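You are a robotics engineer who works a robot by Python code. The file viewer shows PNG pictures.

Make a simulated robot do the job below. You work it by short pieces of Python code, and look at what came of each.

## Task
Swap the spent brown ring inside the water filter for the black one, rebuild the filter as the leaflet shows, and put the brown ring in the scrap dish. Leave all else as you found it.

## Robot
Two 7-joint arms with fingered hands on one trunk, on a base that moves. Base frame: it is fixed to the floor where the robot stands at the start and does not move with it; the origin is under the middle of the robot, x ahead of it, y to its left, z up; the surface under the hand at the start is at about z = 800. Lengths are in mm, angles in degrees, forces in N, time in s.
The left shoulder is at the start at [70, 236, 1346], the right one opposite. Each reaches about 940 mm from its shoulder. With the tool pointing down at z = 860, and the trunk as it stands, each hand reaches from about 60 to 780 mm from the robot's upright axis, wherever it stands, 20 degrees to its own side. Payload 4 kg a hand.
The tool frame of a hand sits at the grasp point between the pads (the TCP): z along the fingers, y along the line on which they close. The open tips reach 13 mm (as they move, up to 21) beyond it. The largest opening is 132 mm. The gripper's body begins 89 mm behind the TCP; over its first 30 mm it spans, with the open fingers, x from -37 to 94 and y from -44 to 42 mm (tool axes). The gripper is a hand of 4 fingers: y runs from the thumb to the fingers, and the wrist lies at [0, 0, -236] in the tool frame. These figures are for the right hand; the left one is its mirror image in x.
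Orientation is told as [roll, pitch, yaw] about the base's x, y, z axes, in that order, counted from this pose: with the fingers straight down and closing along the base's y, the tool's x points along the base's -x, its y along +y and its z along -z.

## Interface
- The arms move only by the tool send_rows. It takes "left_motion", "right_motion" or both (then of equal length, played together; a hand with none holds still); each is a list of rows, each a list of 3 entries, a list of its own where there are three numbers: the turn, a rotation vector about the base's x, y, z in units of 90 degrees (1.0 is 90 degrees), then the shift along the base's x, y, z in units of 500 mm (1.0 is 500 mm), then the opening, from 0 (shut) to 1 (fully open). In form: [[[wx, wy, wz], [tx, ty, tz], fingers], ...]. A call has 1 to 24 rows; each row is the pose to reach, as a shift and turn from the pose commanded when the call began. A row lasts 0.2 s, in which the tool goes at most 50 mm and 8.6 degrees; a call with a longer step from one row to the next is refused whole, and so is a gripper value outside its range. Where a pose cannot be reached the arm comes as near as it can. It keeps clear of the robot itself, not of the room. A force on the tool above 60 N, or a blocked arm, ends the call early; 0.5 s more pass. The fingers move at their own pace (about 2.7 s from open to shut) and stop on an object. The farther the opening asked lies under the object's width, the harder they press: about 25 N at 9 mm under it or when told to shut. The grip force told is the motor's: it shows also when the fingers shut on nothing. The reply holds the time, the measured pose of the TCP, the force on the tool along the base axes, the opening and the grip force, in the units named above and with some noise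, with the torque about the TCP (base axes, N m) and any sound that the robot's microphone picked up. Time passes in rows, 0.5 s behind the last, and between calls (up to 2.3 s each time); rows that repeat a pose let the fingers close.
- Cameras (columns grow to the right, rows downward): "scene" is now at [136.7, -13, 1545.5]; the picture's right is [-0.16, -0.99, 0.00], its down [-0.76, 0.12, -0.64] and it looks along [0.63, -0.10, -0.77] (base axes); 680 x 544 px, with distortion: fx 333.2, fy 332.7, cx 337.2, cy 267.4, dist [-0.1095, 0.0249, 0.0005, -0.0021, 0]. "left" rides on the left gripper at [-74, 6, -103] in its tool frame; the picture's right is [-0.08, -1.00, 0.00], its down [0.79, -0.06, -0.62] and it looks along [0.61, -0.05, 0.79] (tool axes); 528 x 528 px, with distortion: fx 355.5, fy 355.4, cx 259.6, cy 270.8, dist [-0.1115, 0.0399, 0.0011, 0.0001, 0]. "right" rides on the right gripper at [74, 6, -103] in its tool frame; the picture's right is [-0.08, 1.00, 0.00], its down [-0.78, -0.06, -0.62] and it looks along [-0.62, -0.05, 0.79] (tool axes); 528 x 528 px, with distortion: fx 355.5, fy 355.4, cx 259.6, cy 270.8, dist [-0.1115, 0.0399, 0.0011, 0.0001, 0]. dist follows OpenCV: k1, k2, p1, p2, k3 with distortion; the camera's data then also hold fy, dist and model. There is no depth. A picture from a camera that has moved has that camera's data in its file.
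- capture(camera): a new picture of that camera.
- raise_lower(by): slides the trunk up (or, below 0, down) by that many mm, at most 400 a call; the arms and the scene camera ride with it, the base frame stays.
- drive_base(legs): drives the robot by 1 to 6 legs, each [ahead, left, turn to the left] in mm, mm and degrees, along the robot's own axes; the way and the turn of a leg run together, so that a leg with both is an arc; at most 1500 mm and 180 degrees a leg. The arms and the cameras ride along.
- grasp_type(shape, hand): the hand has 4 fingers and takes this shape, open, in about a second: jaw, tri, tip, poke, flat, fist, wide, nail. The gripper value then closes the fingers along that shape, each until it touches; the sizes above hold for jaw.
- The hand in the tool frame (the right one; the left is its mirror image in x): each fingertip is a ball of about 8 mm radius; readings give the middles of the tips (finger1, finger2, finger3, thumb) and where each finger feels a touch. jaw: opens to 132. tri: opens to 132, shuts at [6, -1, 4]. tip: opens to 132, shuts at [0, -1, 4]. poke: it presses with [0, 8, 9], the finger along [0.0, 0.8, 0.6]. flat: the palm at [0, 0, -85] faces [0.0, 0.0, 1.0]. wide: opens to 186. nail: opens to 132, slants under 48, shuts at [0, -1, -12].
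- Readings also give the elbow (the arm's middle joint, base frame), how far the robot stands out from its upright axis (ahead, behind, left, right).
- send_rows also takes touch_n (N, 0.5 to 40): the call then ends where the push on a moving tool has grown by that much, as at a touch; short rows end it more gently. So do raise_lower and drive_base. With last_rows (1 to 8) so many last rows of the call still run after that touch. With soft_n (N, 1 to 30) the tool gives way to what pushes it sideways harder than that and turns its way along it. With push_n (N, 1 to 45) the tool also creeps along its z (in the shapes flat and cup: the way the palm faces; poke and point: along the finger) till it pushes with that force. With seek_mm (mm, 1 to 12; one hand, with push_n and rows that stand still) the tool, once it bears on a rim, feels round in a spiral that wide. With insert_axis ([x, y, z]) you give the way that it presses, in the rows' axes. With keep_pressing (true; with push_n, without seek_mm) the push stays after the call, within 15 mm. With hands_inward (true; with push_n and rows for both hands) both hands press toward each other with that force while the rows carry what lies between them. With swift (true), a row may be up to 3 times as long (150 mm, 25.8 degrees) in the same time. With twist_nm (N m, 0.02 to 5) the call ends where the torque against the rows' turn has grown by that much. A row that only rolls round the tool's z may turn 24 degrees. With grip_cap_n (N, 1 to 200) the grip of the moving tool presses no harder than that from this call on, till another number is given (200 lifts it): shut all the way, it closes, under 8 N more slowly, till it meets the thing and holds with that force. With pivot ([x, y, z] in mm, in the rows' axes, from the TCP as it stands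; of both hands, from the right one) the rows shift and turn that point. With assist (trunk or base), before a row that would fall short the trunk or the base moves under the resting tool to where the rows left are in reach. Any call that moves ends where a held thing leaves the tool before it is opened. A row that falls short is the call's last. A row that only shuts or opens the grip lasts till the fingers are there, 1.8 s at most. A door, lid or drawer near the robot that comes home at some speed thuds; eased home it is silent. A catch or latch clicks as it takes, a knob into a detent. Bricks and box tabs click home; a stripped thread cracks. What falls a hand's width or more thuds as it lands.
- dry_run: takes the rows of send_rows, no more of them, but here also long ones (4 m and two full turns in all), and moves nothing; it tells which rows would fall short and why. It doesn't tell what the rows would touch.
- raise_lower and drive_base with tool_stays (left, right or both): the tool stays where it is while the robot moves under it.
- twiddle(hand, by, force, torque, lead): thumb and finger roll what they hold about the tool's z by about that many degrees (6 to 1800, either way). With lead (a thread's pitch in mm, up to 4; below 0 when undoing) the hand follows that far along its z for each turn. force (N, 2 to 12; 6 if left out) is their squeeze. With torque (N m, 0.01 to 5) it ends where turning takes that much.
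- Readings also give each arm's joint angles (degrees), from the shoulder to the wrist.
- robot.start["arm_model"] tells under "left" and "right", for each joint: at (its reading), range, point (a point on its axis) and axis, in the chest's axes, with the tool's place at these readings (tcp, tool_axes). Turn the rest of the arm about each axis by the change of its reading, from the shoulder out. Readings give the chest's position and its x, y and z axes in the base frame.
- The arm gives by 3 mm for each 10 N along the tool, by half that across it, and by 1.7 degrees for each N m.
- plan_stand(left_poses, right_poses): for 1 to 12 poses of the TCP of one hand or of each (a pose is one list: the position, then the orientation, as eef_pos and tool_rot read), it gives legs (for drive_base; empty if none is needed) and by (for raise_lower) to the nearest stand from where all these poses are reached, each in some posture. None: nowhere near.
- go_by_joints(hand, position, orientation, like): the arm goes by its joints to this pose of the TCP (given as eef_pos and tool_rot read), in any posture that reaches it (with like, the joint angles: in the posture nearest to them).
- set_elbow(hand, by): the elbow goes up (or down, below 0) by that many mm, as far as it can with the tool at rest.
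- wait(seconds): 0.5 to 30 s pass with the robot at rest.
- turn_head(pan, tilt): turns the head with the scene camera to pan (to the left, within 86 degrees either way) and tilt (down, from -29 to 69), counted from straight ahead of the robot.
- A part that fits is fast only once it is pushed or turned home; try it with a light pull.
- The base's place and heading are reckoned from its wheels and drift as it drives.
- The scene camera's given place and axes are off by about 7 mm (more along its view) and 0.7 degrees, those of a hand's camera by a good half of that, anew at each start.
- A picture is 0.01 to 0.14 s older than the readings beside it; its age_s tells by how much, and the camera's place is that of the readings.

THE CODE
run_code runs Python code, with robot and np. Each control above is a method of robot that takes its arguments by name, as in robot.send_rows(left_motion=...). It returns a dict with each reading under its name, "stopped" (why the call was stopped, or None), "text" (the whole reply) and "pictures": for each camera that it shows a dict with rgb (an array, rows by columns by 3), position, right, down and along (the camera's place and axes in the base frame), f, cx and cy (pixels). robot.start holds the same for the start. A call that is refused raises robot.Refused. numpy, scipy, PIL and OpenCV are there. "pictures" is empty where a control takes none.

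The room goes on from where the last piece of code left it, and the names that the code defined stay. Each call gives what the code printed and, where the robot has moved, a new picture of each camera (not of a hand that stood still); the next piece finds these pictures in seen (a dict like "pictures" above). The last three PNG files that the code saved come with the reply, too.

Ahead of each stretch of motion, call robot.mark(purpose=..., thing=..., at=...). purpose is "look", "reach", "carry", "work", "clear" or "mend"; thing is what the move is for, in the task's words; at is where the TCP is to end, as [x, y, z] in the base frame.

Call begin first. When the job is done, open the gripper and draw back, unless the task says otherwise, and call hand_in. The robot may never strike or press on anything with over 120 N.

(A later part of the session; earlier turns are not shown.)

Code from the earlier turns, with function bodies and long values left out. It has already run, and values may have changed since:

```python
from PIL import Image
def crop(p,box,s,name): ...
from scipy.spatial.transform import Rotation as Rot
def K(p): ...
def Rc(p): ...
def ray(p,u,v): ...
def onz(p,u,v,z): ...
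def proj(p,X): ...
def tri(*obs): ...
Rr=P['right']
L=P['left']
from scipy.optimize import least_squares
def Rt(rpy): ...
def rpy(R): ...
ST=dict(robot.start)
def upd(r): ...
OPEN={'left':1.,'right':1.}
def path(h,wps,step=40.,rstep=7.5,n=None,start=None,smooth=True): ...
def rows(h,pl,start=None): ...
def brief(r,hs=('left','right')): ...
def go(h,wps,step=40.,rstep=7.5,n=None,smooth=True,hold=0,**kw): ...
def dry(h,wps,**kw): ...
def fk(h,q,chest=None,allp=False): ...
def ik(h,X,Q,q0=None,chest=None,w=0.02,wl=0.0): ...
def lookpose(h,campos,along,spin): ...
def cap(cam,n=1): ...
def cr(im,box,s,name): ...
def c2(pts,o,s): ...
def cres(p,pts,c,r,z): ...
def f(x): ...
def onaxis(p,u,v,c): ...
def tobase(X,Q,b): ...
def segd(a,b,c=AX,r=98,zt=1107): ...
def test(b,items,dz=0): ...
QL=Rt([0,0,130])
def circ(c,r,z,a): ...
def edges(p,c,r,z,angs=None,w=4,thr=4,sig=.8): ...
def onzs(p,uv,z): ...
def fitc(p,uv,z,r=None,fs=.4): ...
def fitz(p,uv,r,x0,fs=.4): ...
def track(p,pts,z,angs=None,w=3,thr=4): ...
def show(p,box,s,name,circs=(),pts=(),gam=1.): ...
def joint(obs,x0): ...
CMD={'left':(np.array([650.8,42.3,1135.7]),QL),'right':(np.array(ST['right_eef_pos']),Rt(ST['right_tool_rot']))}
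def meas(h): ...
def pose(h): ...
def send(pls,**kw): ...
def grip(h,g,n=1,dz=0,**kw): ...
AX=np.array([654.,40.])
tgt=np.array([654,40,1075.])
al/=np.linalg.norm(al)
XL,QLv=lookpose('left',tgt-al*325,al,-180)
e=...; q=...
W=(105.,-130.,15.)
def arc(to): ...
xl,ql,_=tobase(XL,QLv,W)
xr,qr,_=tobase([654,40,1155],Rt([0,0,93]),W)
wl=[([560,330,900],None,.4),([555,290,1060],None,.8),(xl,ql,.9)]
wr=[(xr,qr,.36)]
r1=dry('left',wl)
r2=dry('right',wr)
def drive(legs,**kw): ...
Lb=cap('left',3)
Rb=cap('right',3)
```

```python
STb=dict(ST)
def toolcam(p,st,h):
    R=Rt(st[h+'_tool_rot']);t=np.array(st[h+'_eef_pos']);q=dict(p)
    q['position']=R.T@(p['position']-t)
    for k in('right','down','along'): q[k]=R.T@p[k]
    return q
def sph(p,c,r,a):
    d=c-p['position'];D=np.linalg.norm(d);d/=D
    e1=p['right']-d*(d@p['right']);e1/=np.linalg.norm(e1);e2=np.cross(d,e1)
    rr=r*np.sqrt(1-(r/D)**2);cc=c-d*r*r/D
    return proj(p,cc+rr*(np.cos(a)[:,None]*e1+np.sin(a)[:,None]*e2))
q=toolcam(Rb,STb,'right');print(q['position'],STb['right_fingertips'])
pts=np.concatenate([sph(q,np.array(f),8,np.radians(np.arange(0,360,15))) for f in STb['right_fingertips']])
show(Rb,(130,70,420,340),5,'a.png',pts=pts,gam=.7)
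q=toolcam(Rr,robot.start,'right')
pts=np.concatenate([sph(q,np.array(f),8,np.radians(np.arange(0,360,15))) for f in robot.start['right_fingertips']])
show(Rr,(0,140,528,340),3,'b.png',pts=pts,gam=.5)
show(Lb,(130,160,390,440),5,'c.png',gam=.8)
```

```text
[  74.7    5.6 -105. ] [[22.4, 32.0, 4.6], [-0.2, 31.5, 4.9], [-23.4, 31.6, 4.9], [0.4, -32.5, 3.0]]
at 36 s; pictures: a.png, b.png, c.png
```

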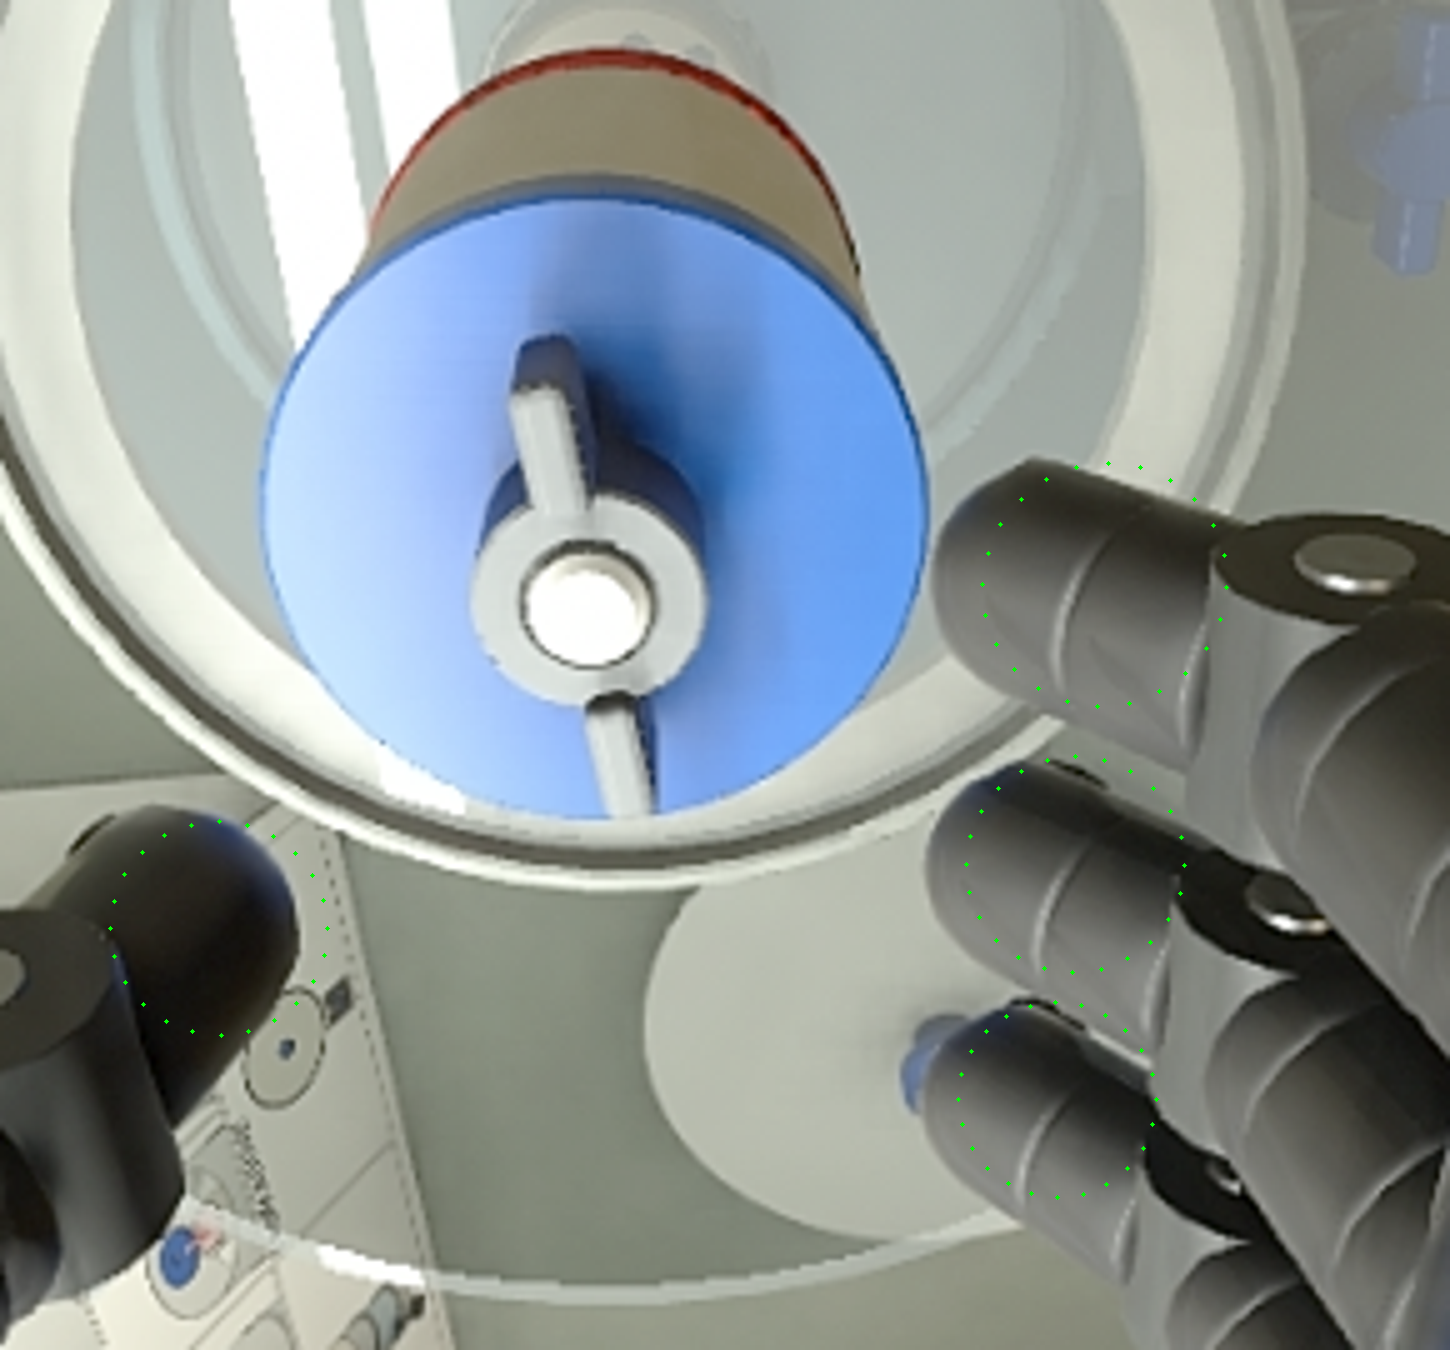

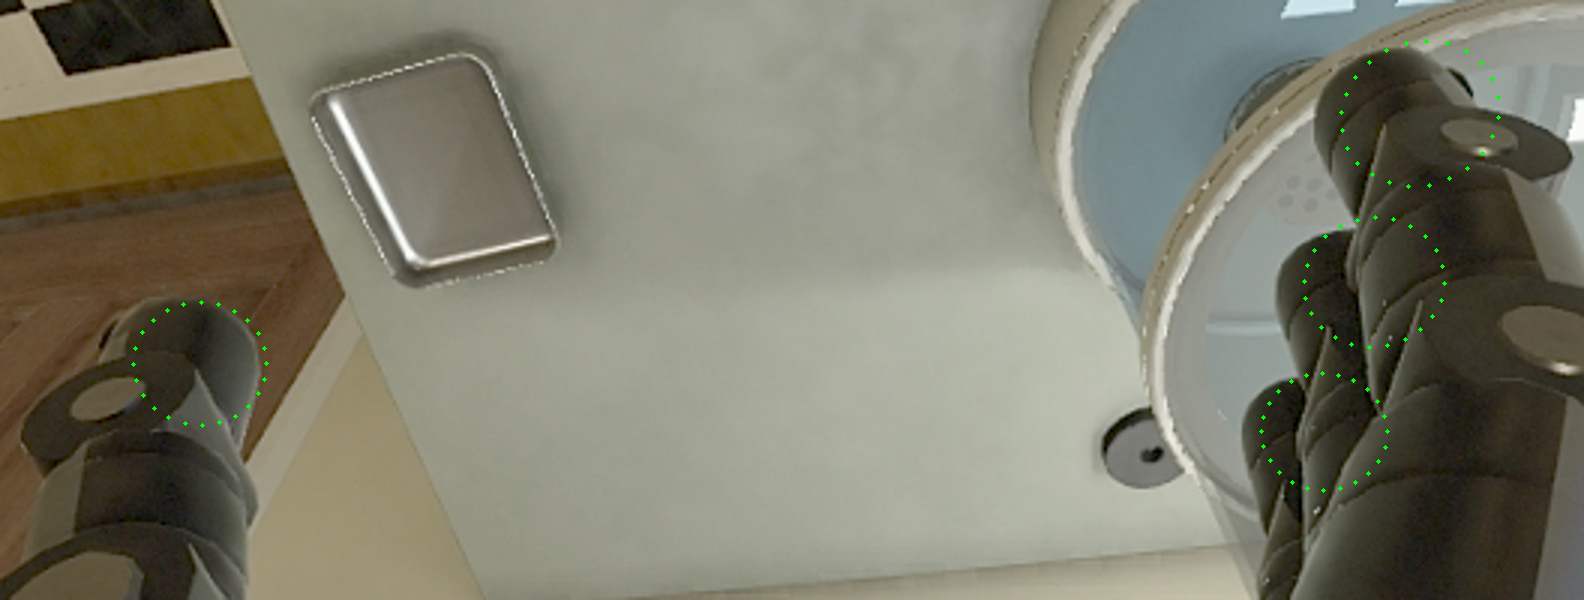

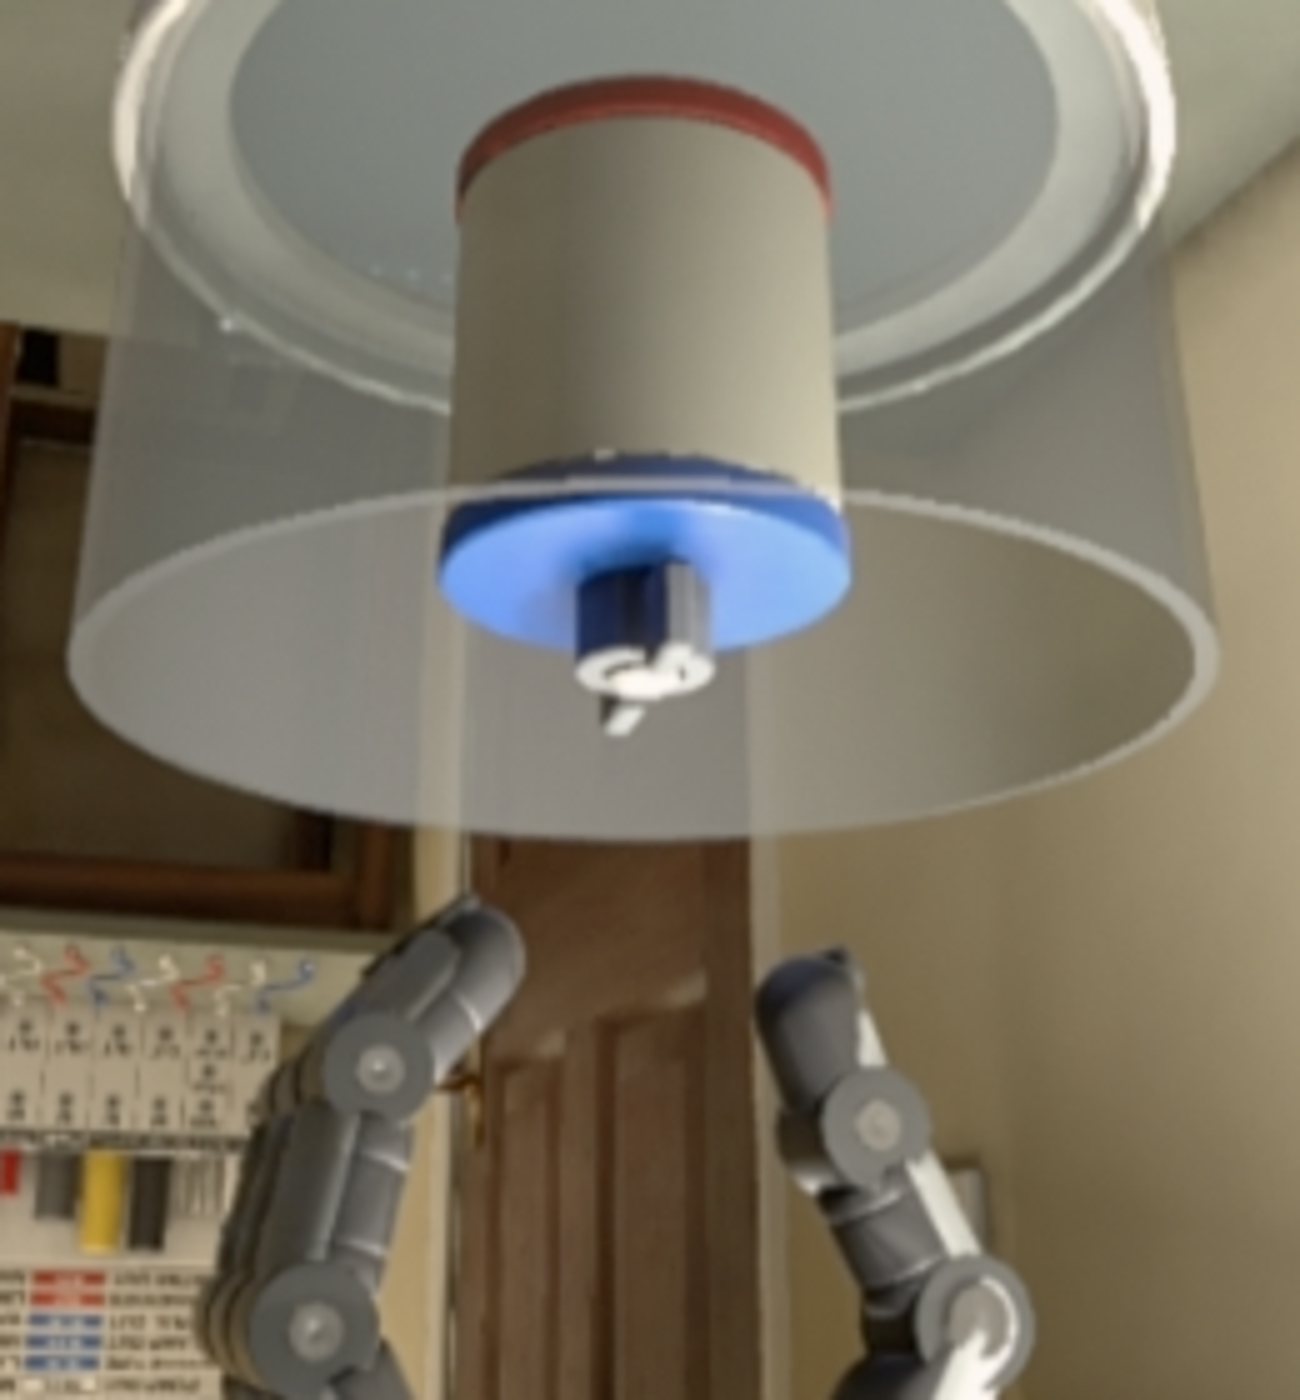

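```python
MOUNT={'left':[], 'right':[]}
for h,p,st in (('left',L,robot.start),('right',Rr,robot.start),('left',Lb,STb),('right',Rb,STb)):
    q=toolcam(p,st,h);MOUNT[h].append((q['position'],Rc(q)))
def mount(h):
    ms=MOUNT[h];R=Rot.from_matrix(np.array([m[1] for m in ms])).mean().as_matrix()
    return np.mean([m[0] for m in ms],0),R
def tcp_of(p,h):
    t,R=mount(h);Q=Rc(p)@R.T;U,_,V=np.linalg.svd(Q);Q=U@V;return p['position']-Q@t,Q
COR={'left':np.zeros(6),'right':np.zeros(6),'scene':np.zeros(6)}
def cor(p,h,c=None):
    c=COR[h] if c is None else c
    R=Rc(p);q=dict(p);q['position']=p['position']+R@c[:3];R2=R@Rot.from_rotvec(np.radians(c[3:])).as_matrix()
    q['right'],q['down'],q['along']=R2.T;return q
def cdist(p,uv,c,r,z):
    X=onzs(p,uv,z)[:,:2]-c;a=np.arctan2(X[:,1],X[:,0])
    for i in range(2):
        q=proj(p,circ(c,r,z,a));t=(proj(p,circ(c,r,z,a+1e-3))-q)/1e-3
        a=a+np.clip(((uv-q)*t).sum(1)/(t*t).sum(1),-.3,.3)
    q=proj(p,circ(c,r,z,a));t=proj(p,circ(c,r,z,a+1e-3))-q;n=np.stack([t[:,1],-t[:,0]],1);n/=np.linalg.norm(n,axis=1)[:,None]
    return ((uv-q)*n).sum(1)
A=lambda pts,o,s:np.array(c2(pts,o,s))
o1=((130,70),5);o2=((130,160),5)
OBS=[('right',Rb,'blue',A([(266,510),(925,520),(597,200),(520,811),(690,806)],*o1)),
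('right',Rb,'nut',A([(471,600),(708,603),(500,527),(680,530),(560,703),(650,693)],*o1)),
('right',Rb,'red',A([(615,47),(470,95),(760,100),(385,205),(845,235)],*o1)),
('right',Rb,'rim',np.array([(49,140),(447,135),(255,331.),(100,5),(405,20)])),
('left',Lb,'blue',A([(442,578),(850,575),(645,500),(560,637),(760,638)],*o2)),
('left',Lb,'nut',A([(577,670),(714,667),(645,698),(610,649)],*o2)),
('left',Lb,'red',A([(645,75),(462,165),(826,165),(540,97),(750,97)],*o2)),
('left',Lb,'rim',A([(68,660),(1220,650),(640,838),(400,487),(900,488),(250,785),(1050,775)],*o2))]
names=['blue','nut','red','rim'];G0={'blue':(35,1075),'nut':(12,1092),'red':(35,992),'rim':(97,1102)}
# own fingertips: midpoint offsets seen (pixels, seen minus predicted)
TIP=[]
q=toolcam(Rb,STb,'right');TIP.append(('right',np.array([0,31.7,5.]),proj(q,[0,31.7,5.])[0]+[-6.5,0]));TIP.append(('right',np.array([0,-33.3,3.7]),proj(q,[0,-33.3,3.7])[0]+[-7.5,-1.5]))
q=toolcam(Rr,robot.start,'right');TIP.append(('right',np.array([0,74.2,5.]),proj(q,[0,74.2,5.])[0]+[-7,1]));TIP.append(('right',np.array([0,-75.7,4]),proj(q,[0,-75.7,4])[0]+[-4,-1]))
TIP.append(('left',np.array([0,35.1,5.]),np.array([153.5,246.5])));TIP.append(('left',np.array([0,-37.1,3.8]),np.array([352.,258.5])))
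def mcam(h):
    t,R=mount(h);q=dict(Rb if h=='right' else Lb);q['position']=t;q['right'],q['down'],q['along']=R.T;return q
tR,QR=tcp_of(Rb,'right')
XT=[(tR+QR@np.array([-23,31.7,5.]),A([(478,955)],*o2)[0]),(tR+QR@np.array([0,-33.3,3.7]),A([(805,1000)],*o2)[0])]
def fba(x):
    C={'right':x[:6],'left':x[6:12]};c=x[12:14];g={n:x[14+2*i:16+2*i] for i,n in enumerate(names)}
    res=[cdist(cor(p,h,C[h]),uv,c,*g[n])/.5 for h,p,n,uv in OBS]
    res+=[(proj(cor(mcam(h),h,C[h]),X)[0]-uv)/1.5 for h,X,uv in TIP]
    res+=[(proj(cor(Lb,'left',C['left']),X)[0]-uv)/2 for X,uv in XT]
    res+=[C[h]/np.array([2.5,2.5,4,.3,.3,.3]) for h in C]
    return np.concatenate(res)
x0=np.r_[np.zeros(12),654,40,np.concatenate([G0[n] for n in names])]
rb=least_squares(fba,x0,loss='soft_l1');np.set_printoptions(precision=2)
print(rb.x[:6],rb.x[6:12],rb.x[12:14],dict(zip(names,rb.x[14:].reshape(-1,2).round(1))));print(rb.fun.round(1))
print(tR,rpy(QR))
```

```text
[ 2.95  0.49 -1.05  0.09 -0.15 -0.32] [ 2.51 -1.87  4.57  0.23  0.32  0.25] [655.61  38.22] {'blue': array([  35.7, 1078.6]), 'nut': array([  11.9, 1094.9]), 'red': array([ 35.9, 995.5]), 'rim': array([  96.2, 1101.4])}
[ 0.2  0.2  1.1 -0.9  0.2 -0.6  0.5 -0.3  0.2  0.2  0.5 -1.5  0.4 -0.9
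  0.9  1.   4.4  1.9 -0.8  0.  -3.1 -0.7 -1.4 -0.4  2.3 -0.7  0.  -0.2
 -2.8 -0.5 -0.5 -0.5 -0.3  0.7  0.6 -1.3 -0.3 -0.9  0.2  0.4  0.3  2.2
 -1.1  0.1  0.2  0.5 -0.2 -0.5  0.7 -0.7 -0.7 -0.2  0.7  1.  -0.8 -0.2
  0.2  0.3  1.2  0.2 -0.3  0.3 -0.5 -1.1  1.  -0.7  1.1  0.8  1.1  0.8]
[ 652.29   35.84 1154.43] [ 0.13 -0.11 92.52]
at 36 s; pictures: none, as the robot has not moved
```

```python
COR['right']=rb.x[:6].copy();COR['left']=rb.x[6:12].copy();AX=rb.x[12:14].copy()
w=onzs(cor(Rb,'right'),A([(533,392),(632,818)],*o1),1096);d=w[1]-w[0];wy=np.degrees(np.arctan2(d[1],d[0]));print(w,wy,np.linalg.norm(d))
def true(h):
    p=robot.capture(camera=h)['pictures'][h];MOUNT[h].append((toolcam(p,ST,h)['position'],Rc(toolcam(p,ST,h))));return tcp_of(p,h)
def close(h,cap_n,g=0.,need=None,tries=3):
    r=grip(h,g,grip_cap_n=cap_n)
    for i in range(tries):
        if ST[h+'_grip_force']>=(need or .75*cap_n): break
        r=grip(h,g,n=2)
    print(ST[h+'_fingertips']);return r
CMD['right']=true('right')
robot.mark(purpose='reach',thing='wing nut in the water filter',at=[*AX,1094.5])
r=go('right',[([*AX,1094.5],Rt([0,0,wy]),.30)],step=18)
print(true('right')[0])
Rc1=cap('right',2);Lc1=cap('left',2)
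show(Lc1,(190,220,330,360),7,'a.png',gam=.8)
```

```text
[[ 659.87   15.97 1096.  ]
 [ 652.38   63.11 1096.  ]] 99.01728838731961 47.73069165383307
t 37.1 stopped None
right eef_pos=[653.6, 37.2, 1095.8] tool_rot=[0.1, 0.0, 98.7] ft_force=[-0.2, -0.1, 0.1] torque=[-0.01, 0.02, -0.01] gripper_width=39.1 grip_force=0.1 joint angles=[120.5, -3.9, -128.3, 78.3, -55.8, 37.5, -1.0] elbow=[513.7, -214.8, 1500.8]
right joints allow a turn about the tool's z of: [190.0, -180.0] | chest position: [104.8, -126.2, 1342.7]
[ 654.43   37.09 1094.51]
at 37 s; pictures: scene, right, a.png
```

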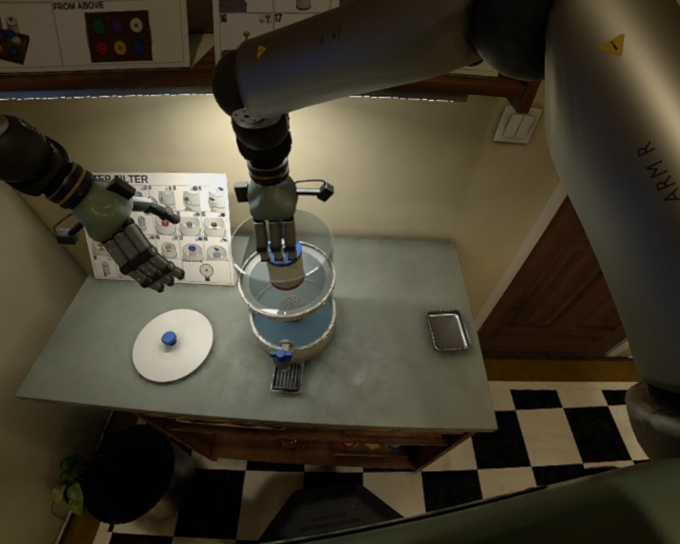

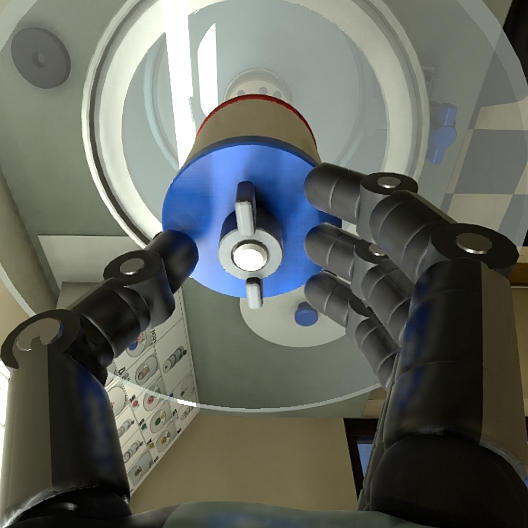

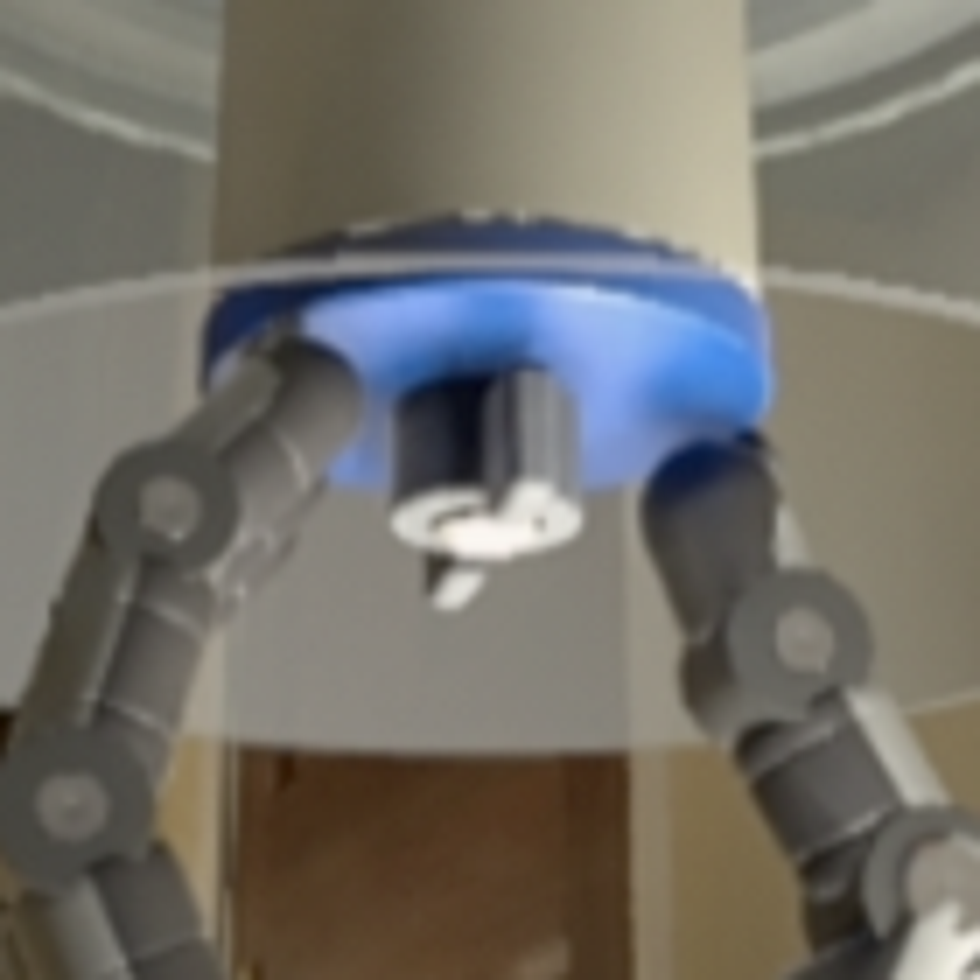

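```python
p=cor(Rc1,'right')
uvn,x,e=track(p,[(219,256),(280,256),(249,281),(226,240),(273,240)],1094.9,w=1.5);print('nut',x,e, ST['robot x, y, heading'])
uvb,x,e=track(p,[(163,222),(250,144),(205,153),(295,153),(225,293),(275,294)],1078.6,w=1.5);print('blue',x,e)
r=close('right',15)
Rc2=cap('right',2);Lc2=cap('left',2)
print(true('right')[0])
```

```text
nut [655.58  36.87  11.46] 0.05 [102.4, -131.6, 14.6]
blue [655.54  37.02  35.34] 0.09
t 39.0 stopped None
right eef_pos=[655.4, 37.8, 1095.2] tool_rot=[0.1, 0.0, 98.7] ft_force=[-1.3, 1.2, 0.5] torque=[0.01, 0.04, -0.01] gripper_width=15.4 grip_force=15.1 joint angles=[120.4, -3.8, -128.3, 78.2, -55.7, 37.5, -1.1] elbow=[513.7, -214.8, 1500.8]
left_mean force: [0.03, 0.01, 0.01] | right_mean force: [-0.21, 0.21, 0.07] | right_touch: [[23.1, 3.6, 4.5], [0.6, 12.5, 5.1], [-22.9, 3.2, 5.4], [0.9, -11.0, 3.1]] | right joints allow a turn about the tool's z of: [190.0, -180.0] | chest position: [104.9, -125.9, 1342.7]
[[22.9, 10.4, 5.7], [-0.9, 18.4, 4.7], [-23.5, 9.6, 4.6], [0.3, -17.9, 3.2]]
[ 655.14   38.87 1094.31]
at 39 s; pictures: scene, right
```

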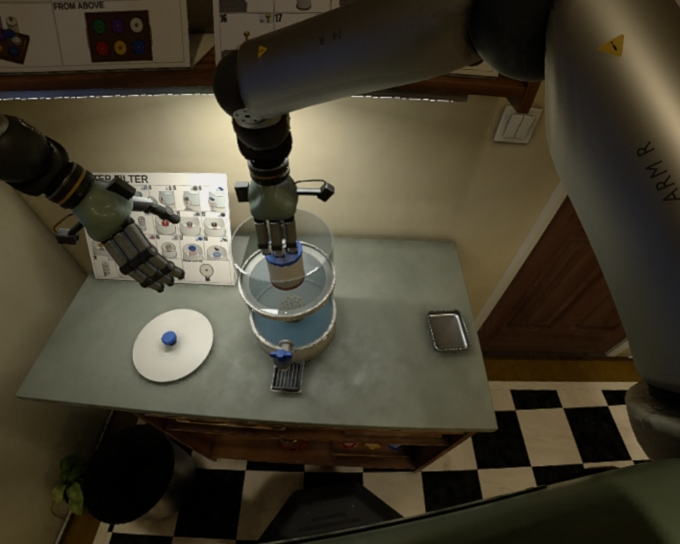

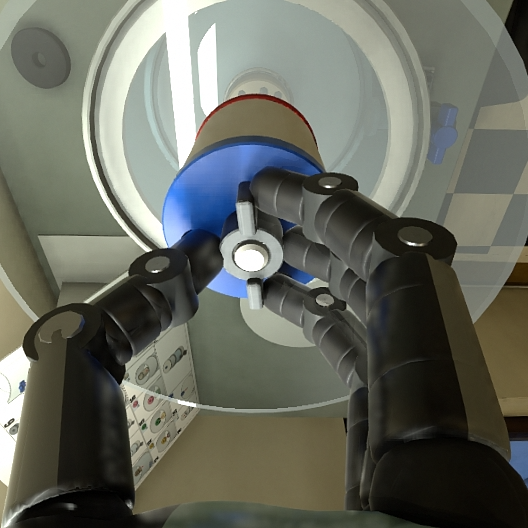

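```python
def turn(h,deg,rate=20.,dz=0.,g=None,hold=0,**kw):
    p,R=CMD[h];n=int(np.ceil(abs(deg)/rate))+1;w=np.ones(n);w[0]=w[-1]=.5;s=np.cumsum(w)/w.sum()
    g=OPEN[h] if g is None else g
    pl=[(p+[0,0,dz*x],Rot.from_euler('z',deg*x,degrees=True).as_matrix()@R,g) for x in s]
    return send({h:pl+[pl[-1]]*hold},**kw)
NUT0=(CMD['right'][0].copy(),rpy(CMD['right'][1]))
robot.mark(purpose='work',thing='wing nut: unscrew',at=[*AX,1095])
r=turn('right',40,rate=6,dz=.2,twist_nm=.7)
Rc3=cap('right',2);Lc3=cap('left',3)
def side(ps,box,s,name,gam=.8):
    ims=[]
    for p in ps:
        im=Image.fromarray((255*(p['rgb']/255.)**gam).astype(np.uint8)).crop(box);ims.append(np.array(im.resize((int(im.width*s),int(im.height*s)),Image.BICUBIC)))
    Image.fromarray(np.concatenate(ims,1)).save(name)
side([Lb,Lc3],(130,0,390,340),3,'a.png')
side([Rc2,Rc3],(200,190,300,320),7,'b.png')
```

```text
t 41.0 stopped None
right eef_pos=[653.4, 37.4, 1095.6] tool_rot=[0.2, 0.2, 138.9] ft_force=[-2.6, -0.5, 0.1] torque=[-0.02, 0.0, -0.06] gripper_width=15.5 grip_force=10.8 joint angles=[122.0, -5.0, -131.1, 78.8, -52.1, 39.2, -39.1] elbow=[509.1, -211.9, 1513.2]
right_touch: [[23.3, 3.8, 5.7], [-0.2, 11.8, 5.7], [-22.7, 2.5, 5.9], [1.0, -12.2, 2.7]] | right joints allow a turn about the tool's z of: [230.0, -140.0] | chest position: [105.4, -126.0, 1344.4]
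at 41 s; pictures: scene, right, a.png, b.png
```

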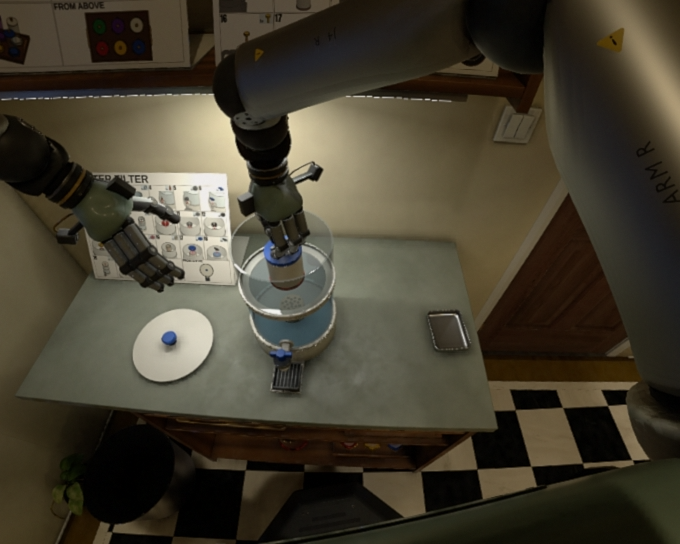

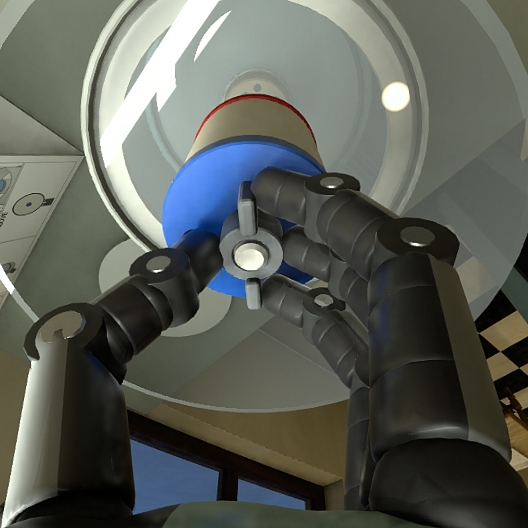

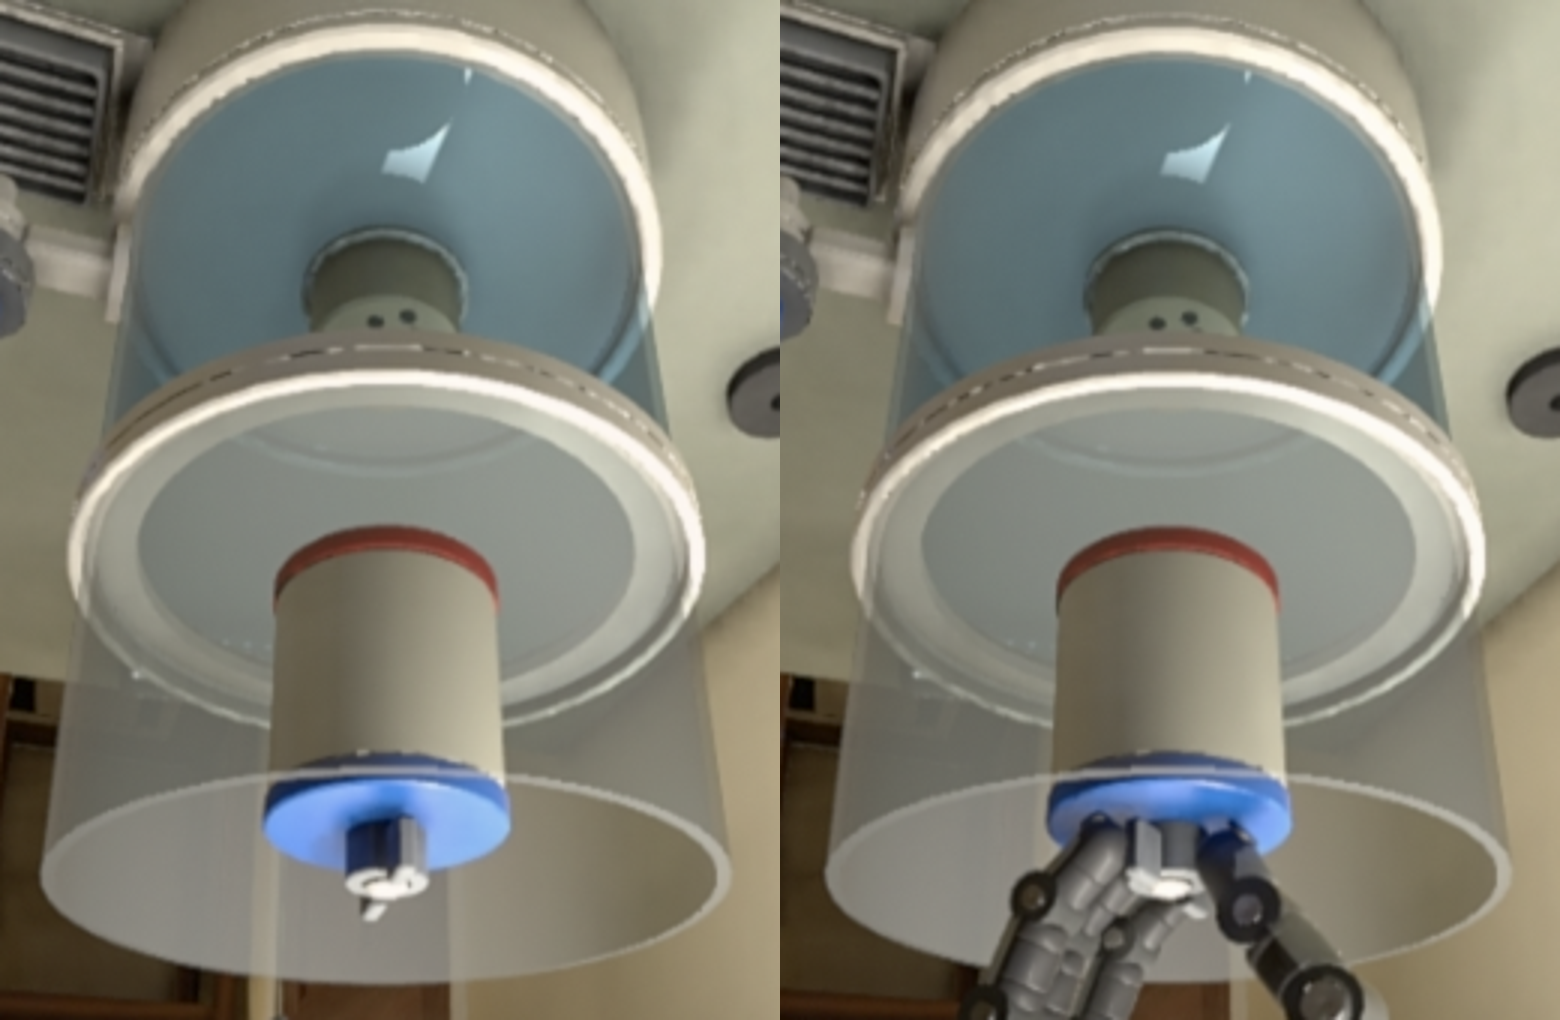

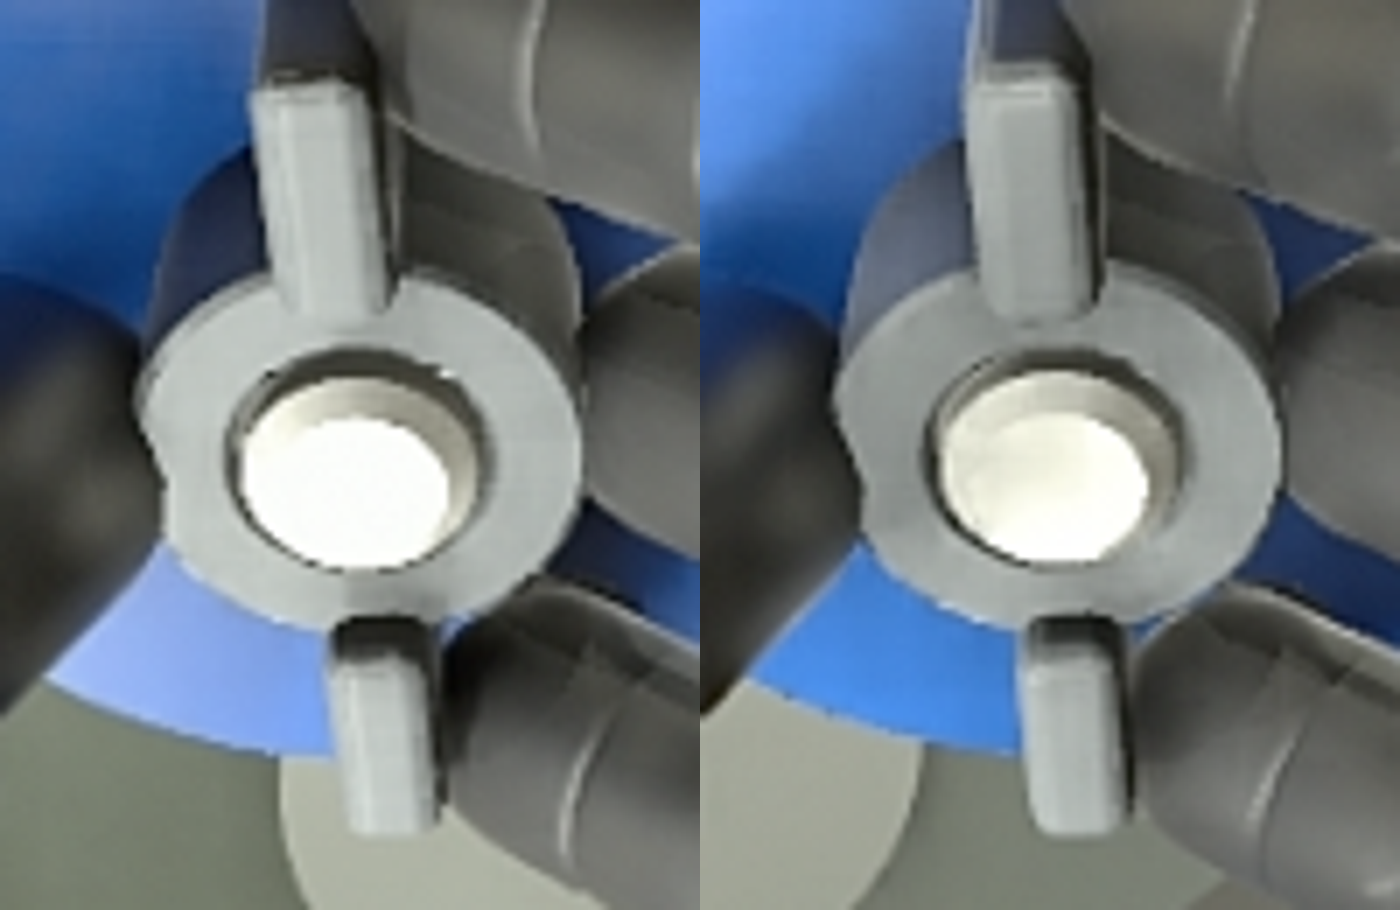

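```python
r=turn('right',121,rate=20,dz=1.2,hold=3,twist_nm=.5)
print(rpy(CMD['right'][1]),CMD['right'][0])
Rc4=cap('right',2);Lc4=cap('left',3)
side([Rc2,Rc4],(200,190,300,320),7,'b.png')
side([Lb,Lc4],(200,230,320,330),6,'a.png')
```

```text
t 43.2 stopped None
right eef_pos=[653.3, 38.5, 1096.6] tool_rot=[0.2, -0.2, -100.0] ft_force=[0.5, -0.2, -0.2] torque=[-0.03, -0.02, -0.05] gripper_width=13.9 grip_force=10.6 joint angles=[124.7, -6.4, -135.2, 80.5, -45.6, 41.1, -156.0] elbow=[497.1, -209.0, 1522.8]
left_mean force: [0.24, -0.16, -0.05] | right_mean force: [0.75, -0.19, 0.3] | right_touch: [[22.9, 4.2, 5.1], [-0.1, 12.4, 5.4], [-23.2, 2.9, 5.4], [0.4, -12.2, 2.3]] | right joints allow a turn about the tool's z of: [350.0, -20.0] | chest position: [105.3, -127.8, 1343.9]
[  0.     0.   -99.98] [ 655.61   38.22 1095.9 ]
at 43 s; pictures: scene, right, b.png, a.png
```

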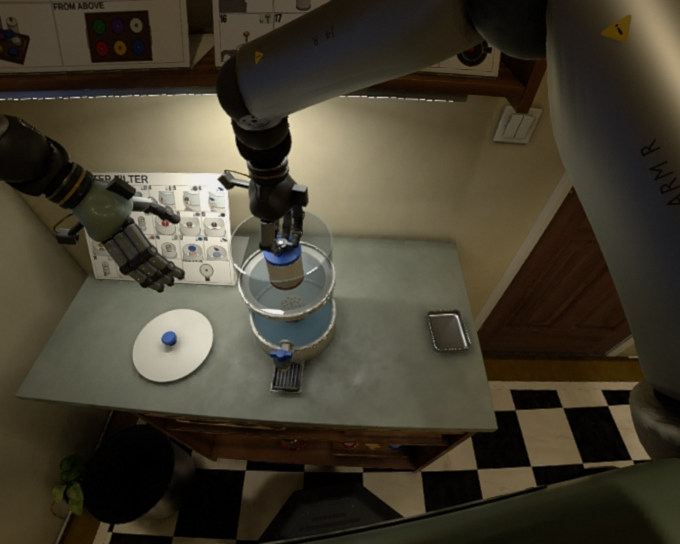

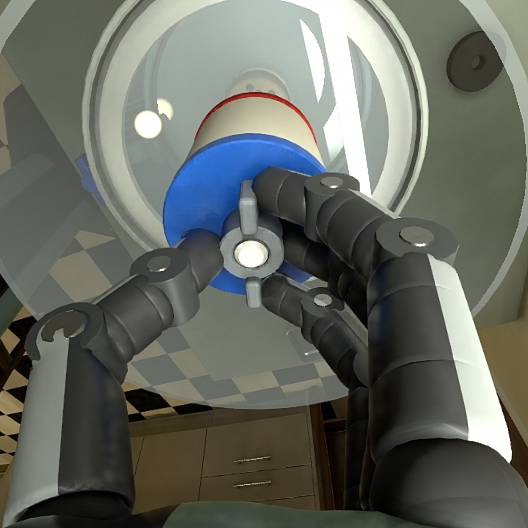

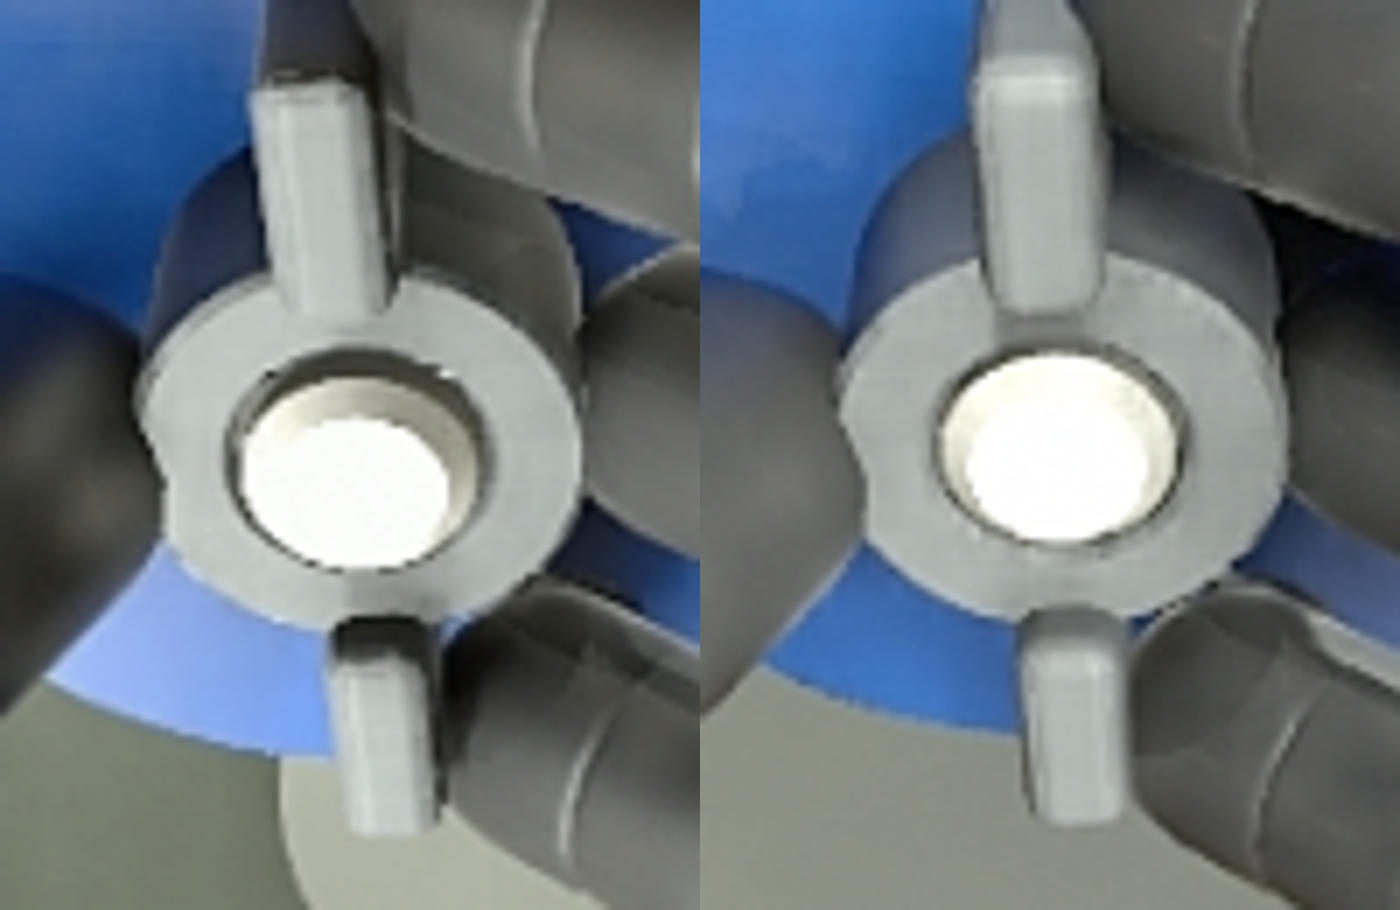

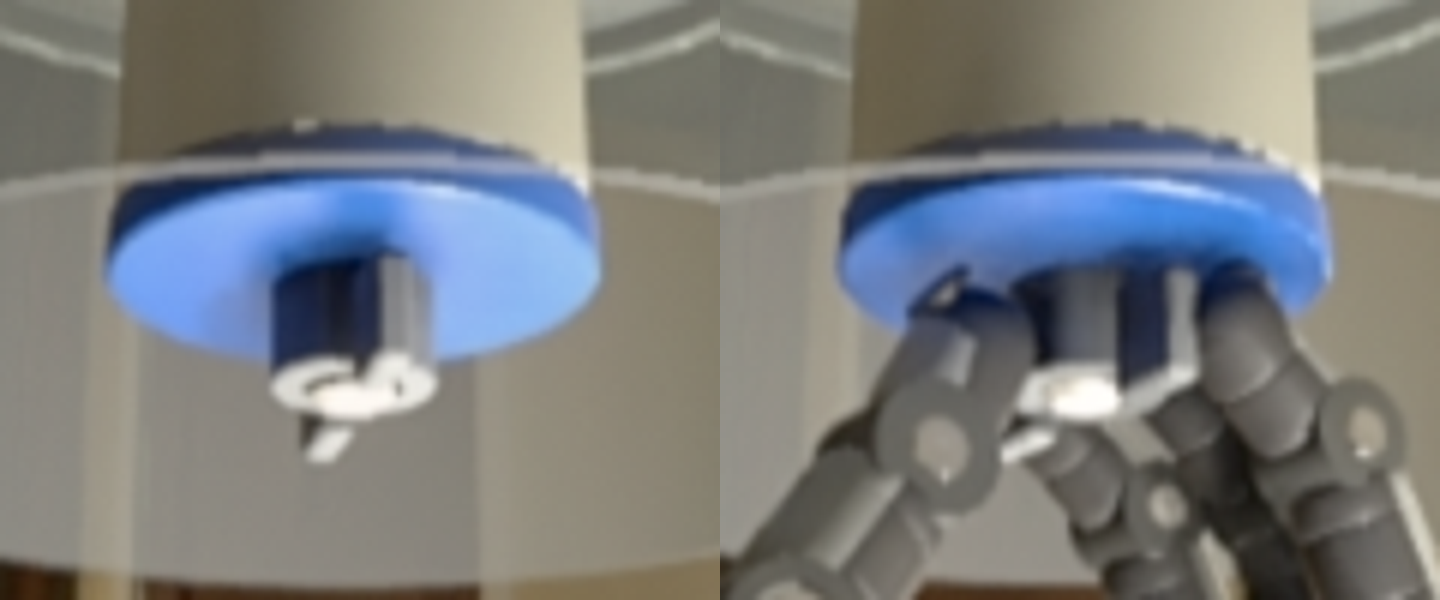

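```python
def tl(p,R,deg,dz,g,rate=23.):
    n=int(np.ceil(abs(deg)/rate))+1;w=np.ones(n);w[0]=w[-1]=.5;s=np.cumsum(w)/w.sum()
    return [(p+[0,0,dz*x],Rot.from_euler('z',deg*x,degrees=True).as_matrix()@R,g) for x in s]
def quiet(pls,**kw):
    import io,contextlib
    with contextlib.redirect_stdout(io.StringIO()): r=send(pls,**kw)
    return r
def line(r,h='right'):
    extra=[l for l in r['text'].split('\n') if any(k in l for k in('sound','heard','click','thud','short'))]
    print('t',r['clock'],'stop',r['stopped'],'pos',r[h+'_eef_pos'],'yaw',r[h+'_tool_rot'][2],'F',r.get(h+'_mean force',r[h+'_ft_force']),'T',r[h+'_torque'],'w',r[h+'_gripper_width'],'g',r[h+'_grip_force'],extra)
TURNED=161.
def regrip(deg,dz):
    p,R=CMD['right']
    pl=[(p,R,.42)]+tl(p,R,deg,dz,.42);pl+=[(pl[-1][0],pl[-1][1],0.)]
    r=quiet({'right':pl},grip_cap_n=12);line(r);return r
def stroke(deg,dz,hold=3,rate=23.,**kw):
    global TURNED
    p,R=CMD['right'];pl=tl(p,R,deg,dz,0.,rate);r=quiet({'right':pl+[pl[-1]]*hold},**kw);line(r)
    if not r['stopped']: TURNED+=deg
    return r
r=regrip(-180,0)
print(r['right_fingertips'],r.get('right_touch'))
if r['right_gripper_width']<20:
    r=stroke(180,2.4,twist_nm=.4)
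Rc5=cap('right',2);Lc5=cap('left',3)
side([Rc4,Rc5],(200,190,300,320),7,'b.png')
side([Lc4,Lc5],(200,230,320,330),6,'a.png')
```

```text
t 48.9 stop None pos [652.9, 38.3, 1096.3] yaw 79.7 F [-1.7, 0.5, -0.9] T [0.01, -0.04, 0.0] w 13.9 g 11.3 []
[[22.5, 10.1, 6.4], [-0.9, 18.4, 4.7], [-22.8, 8.6, 6.3], [0.0, -21.2, 4.2]] [[23.0, 2.0, 5.3], None, [-23.3, 1.2, 5.8], [-1.5, -13.0, 4.5]]
t 51.8 stop None pos [655.7, 37.5, 1098.2] yaw -100.0 F [-0.34, 1.19, -2.42] T [0.0, -0.01, -0.01] w 11.9 g 11.5 []
at 52 s; pictures: scene, b.png, a.png
```

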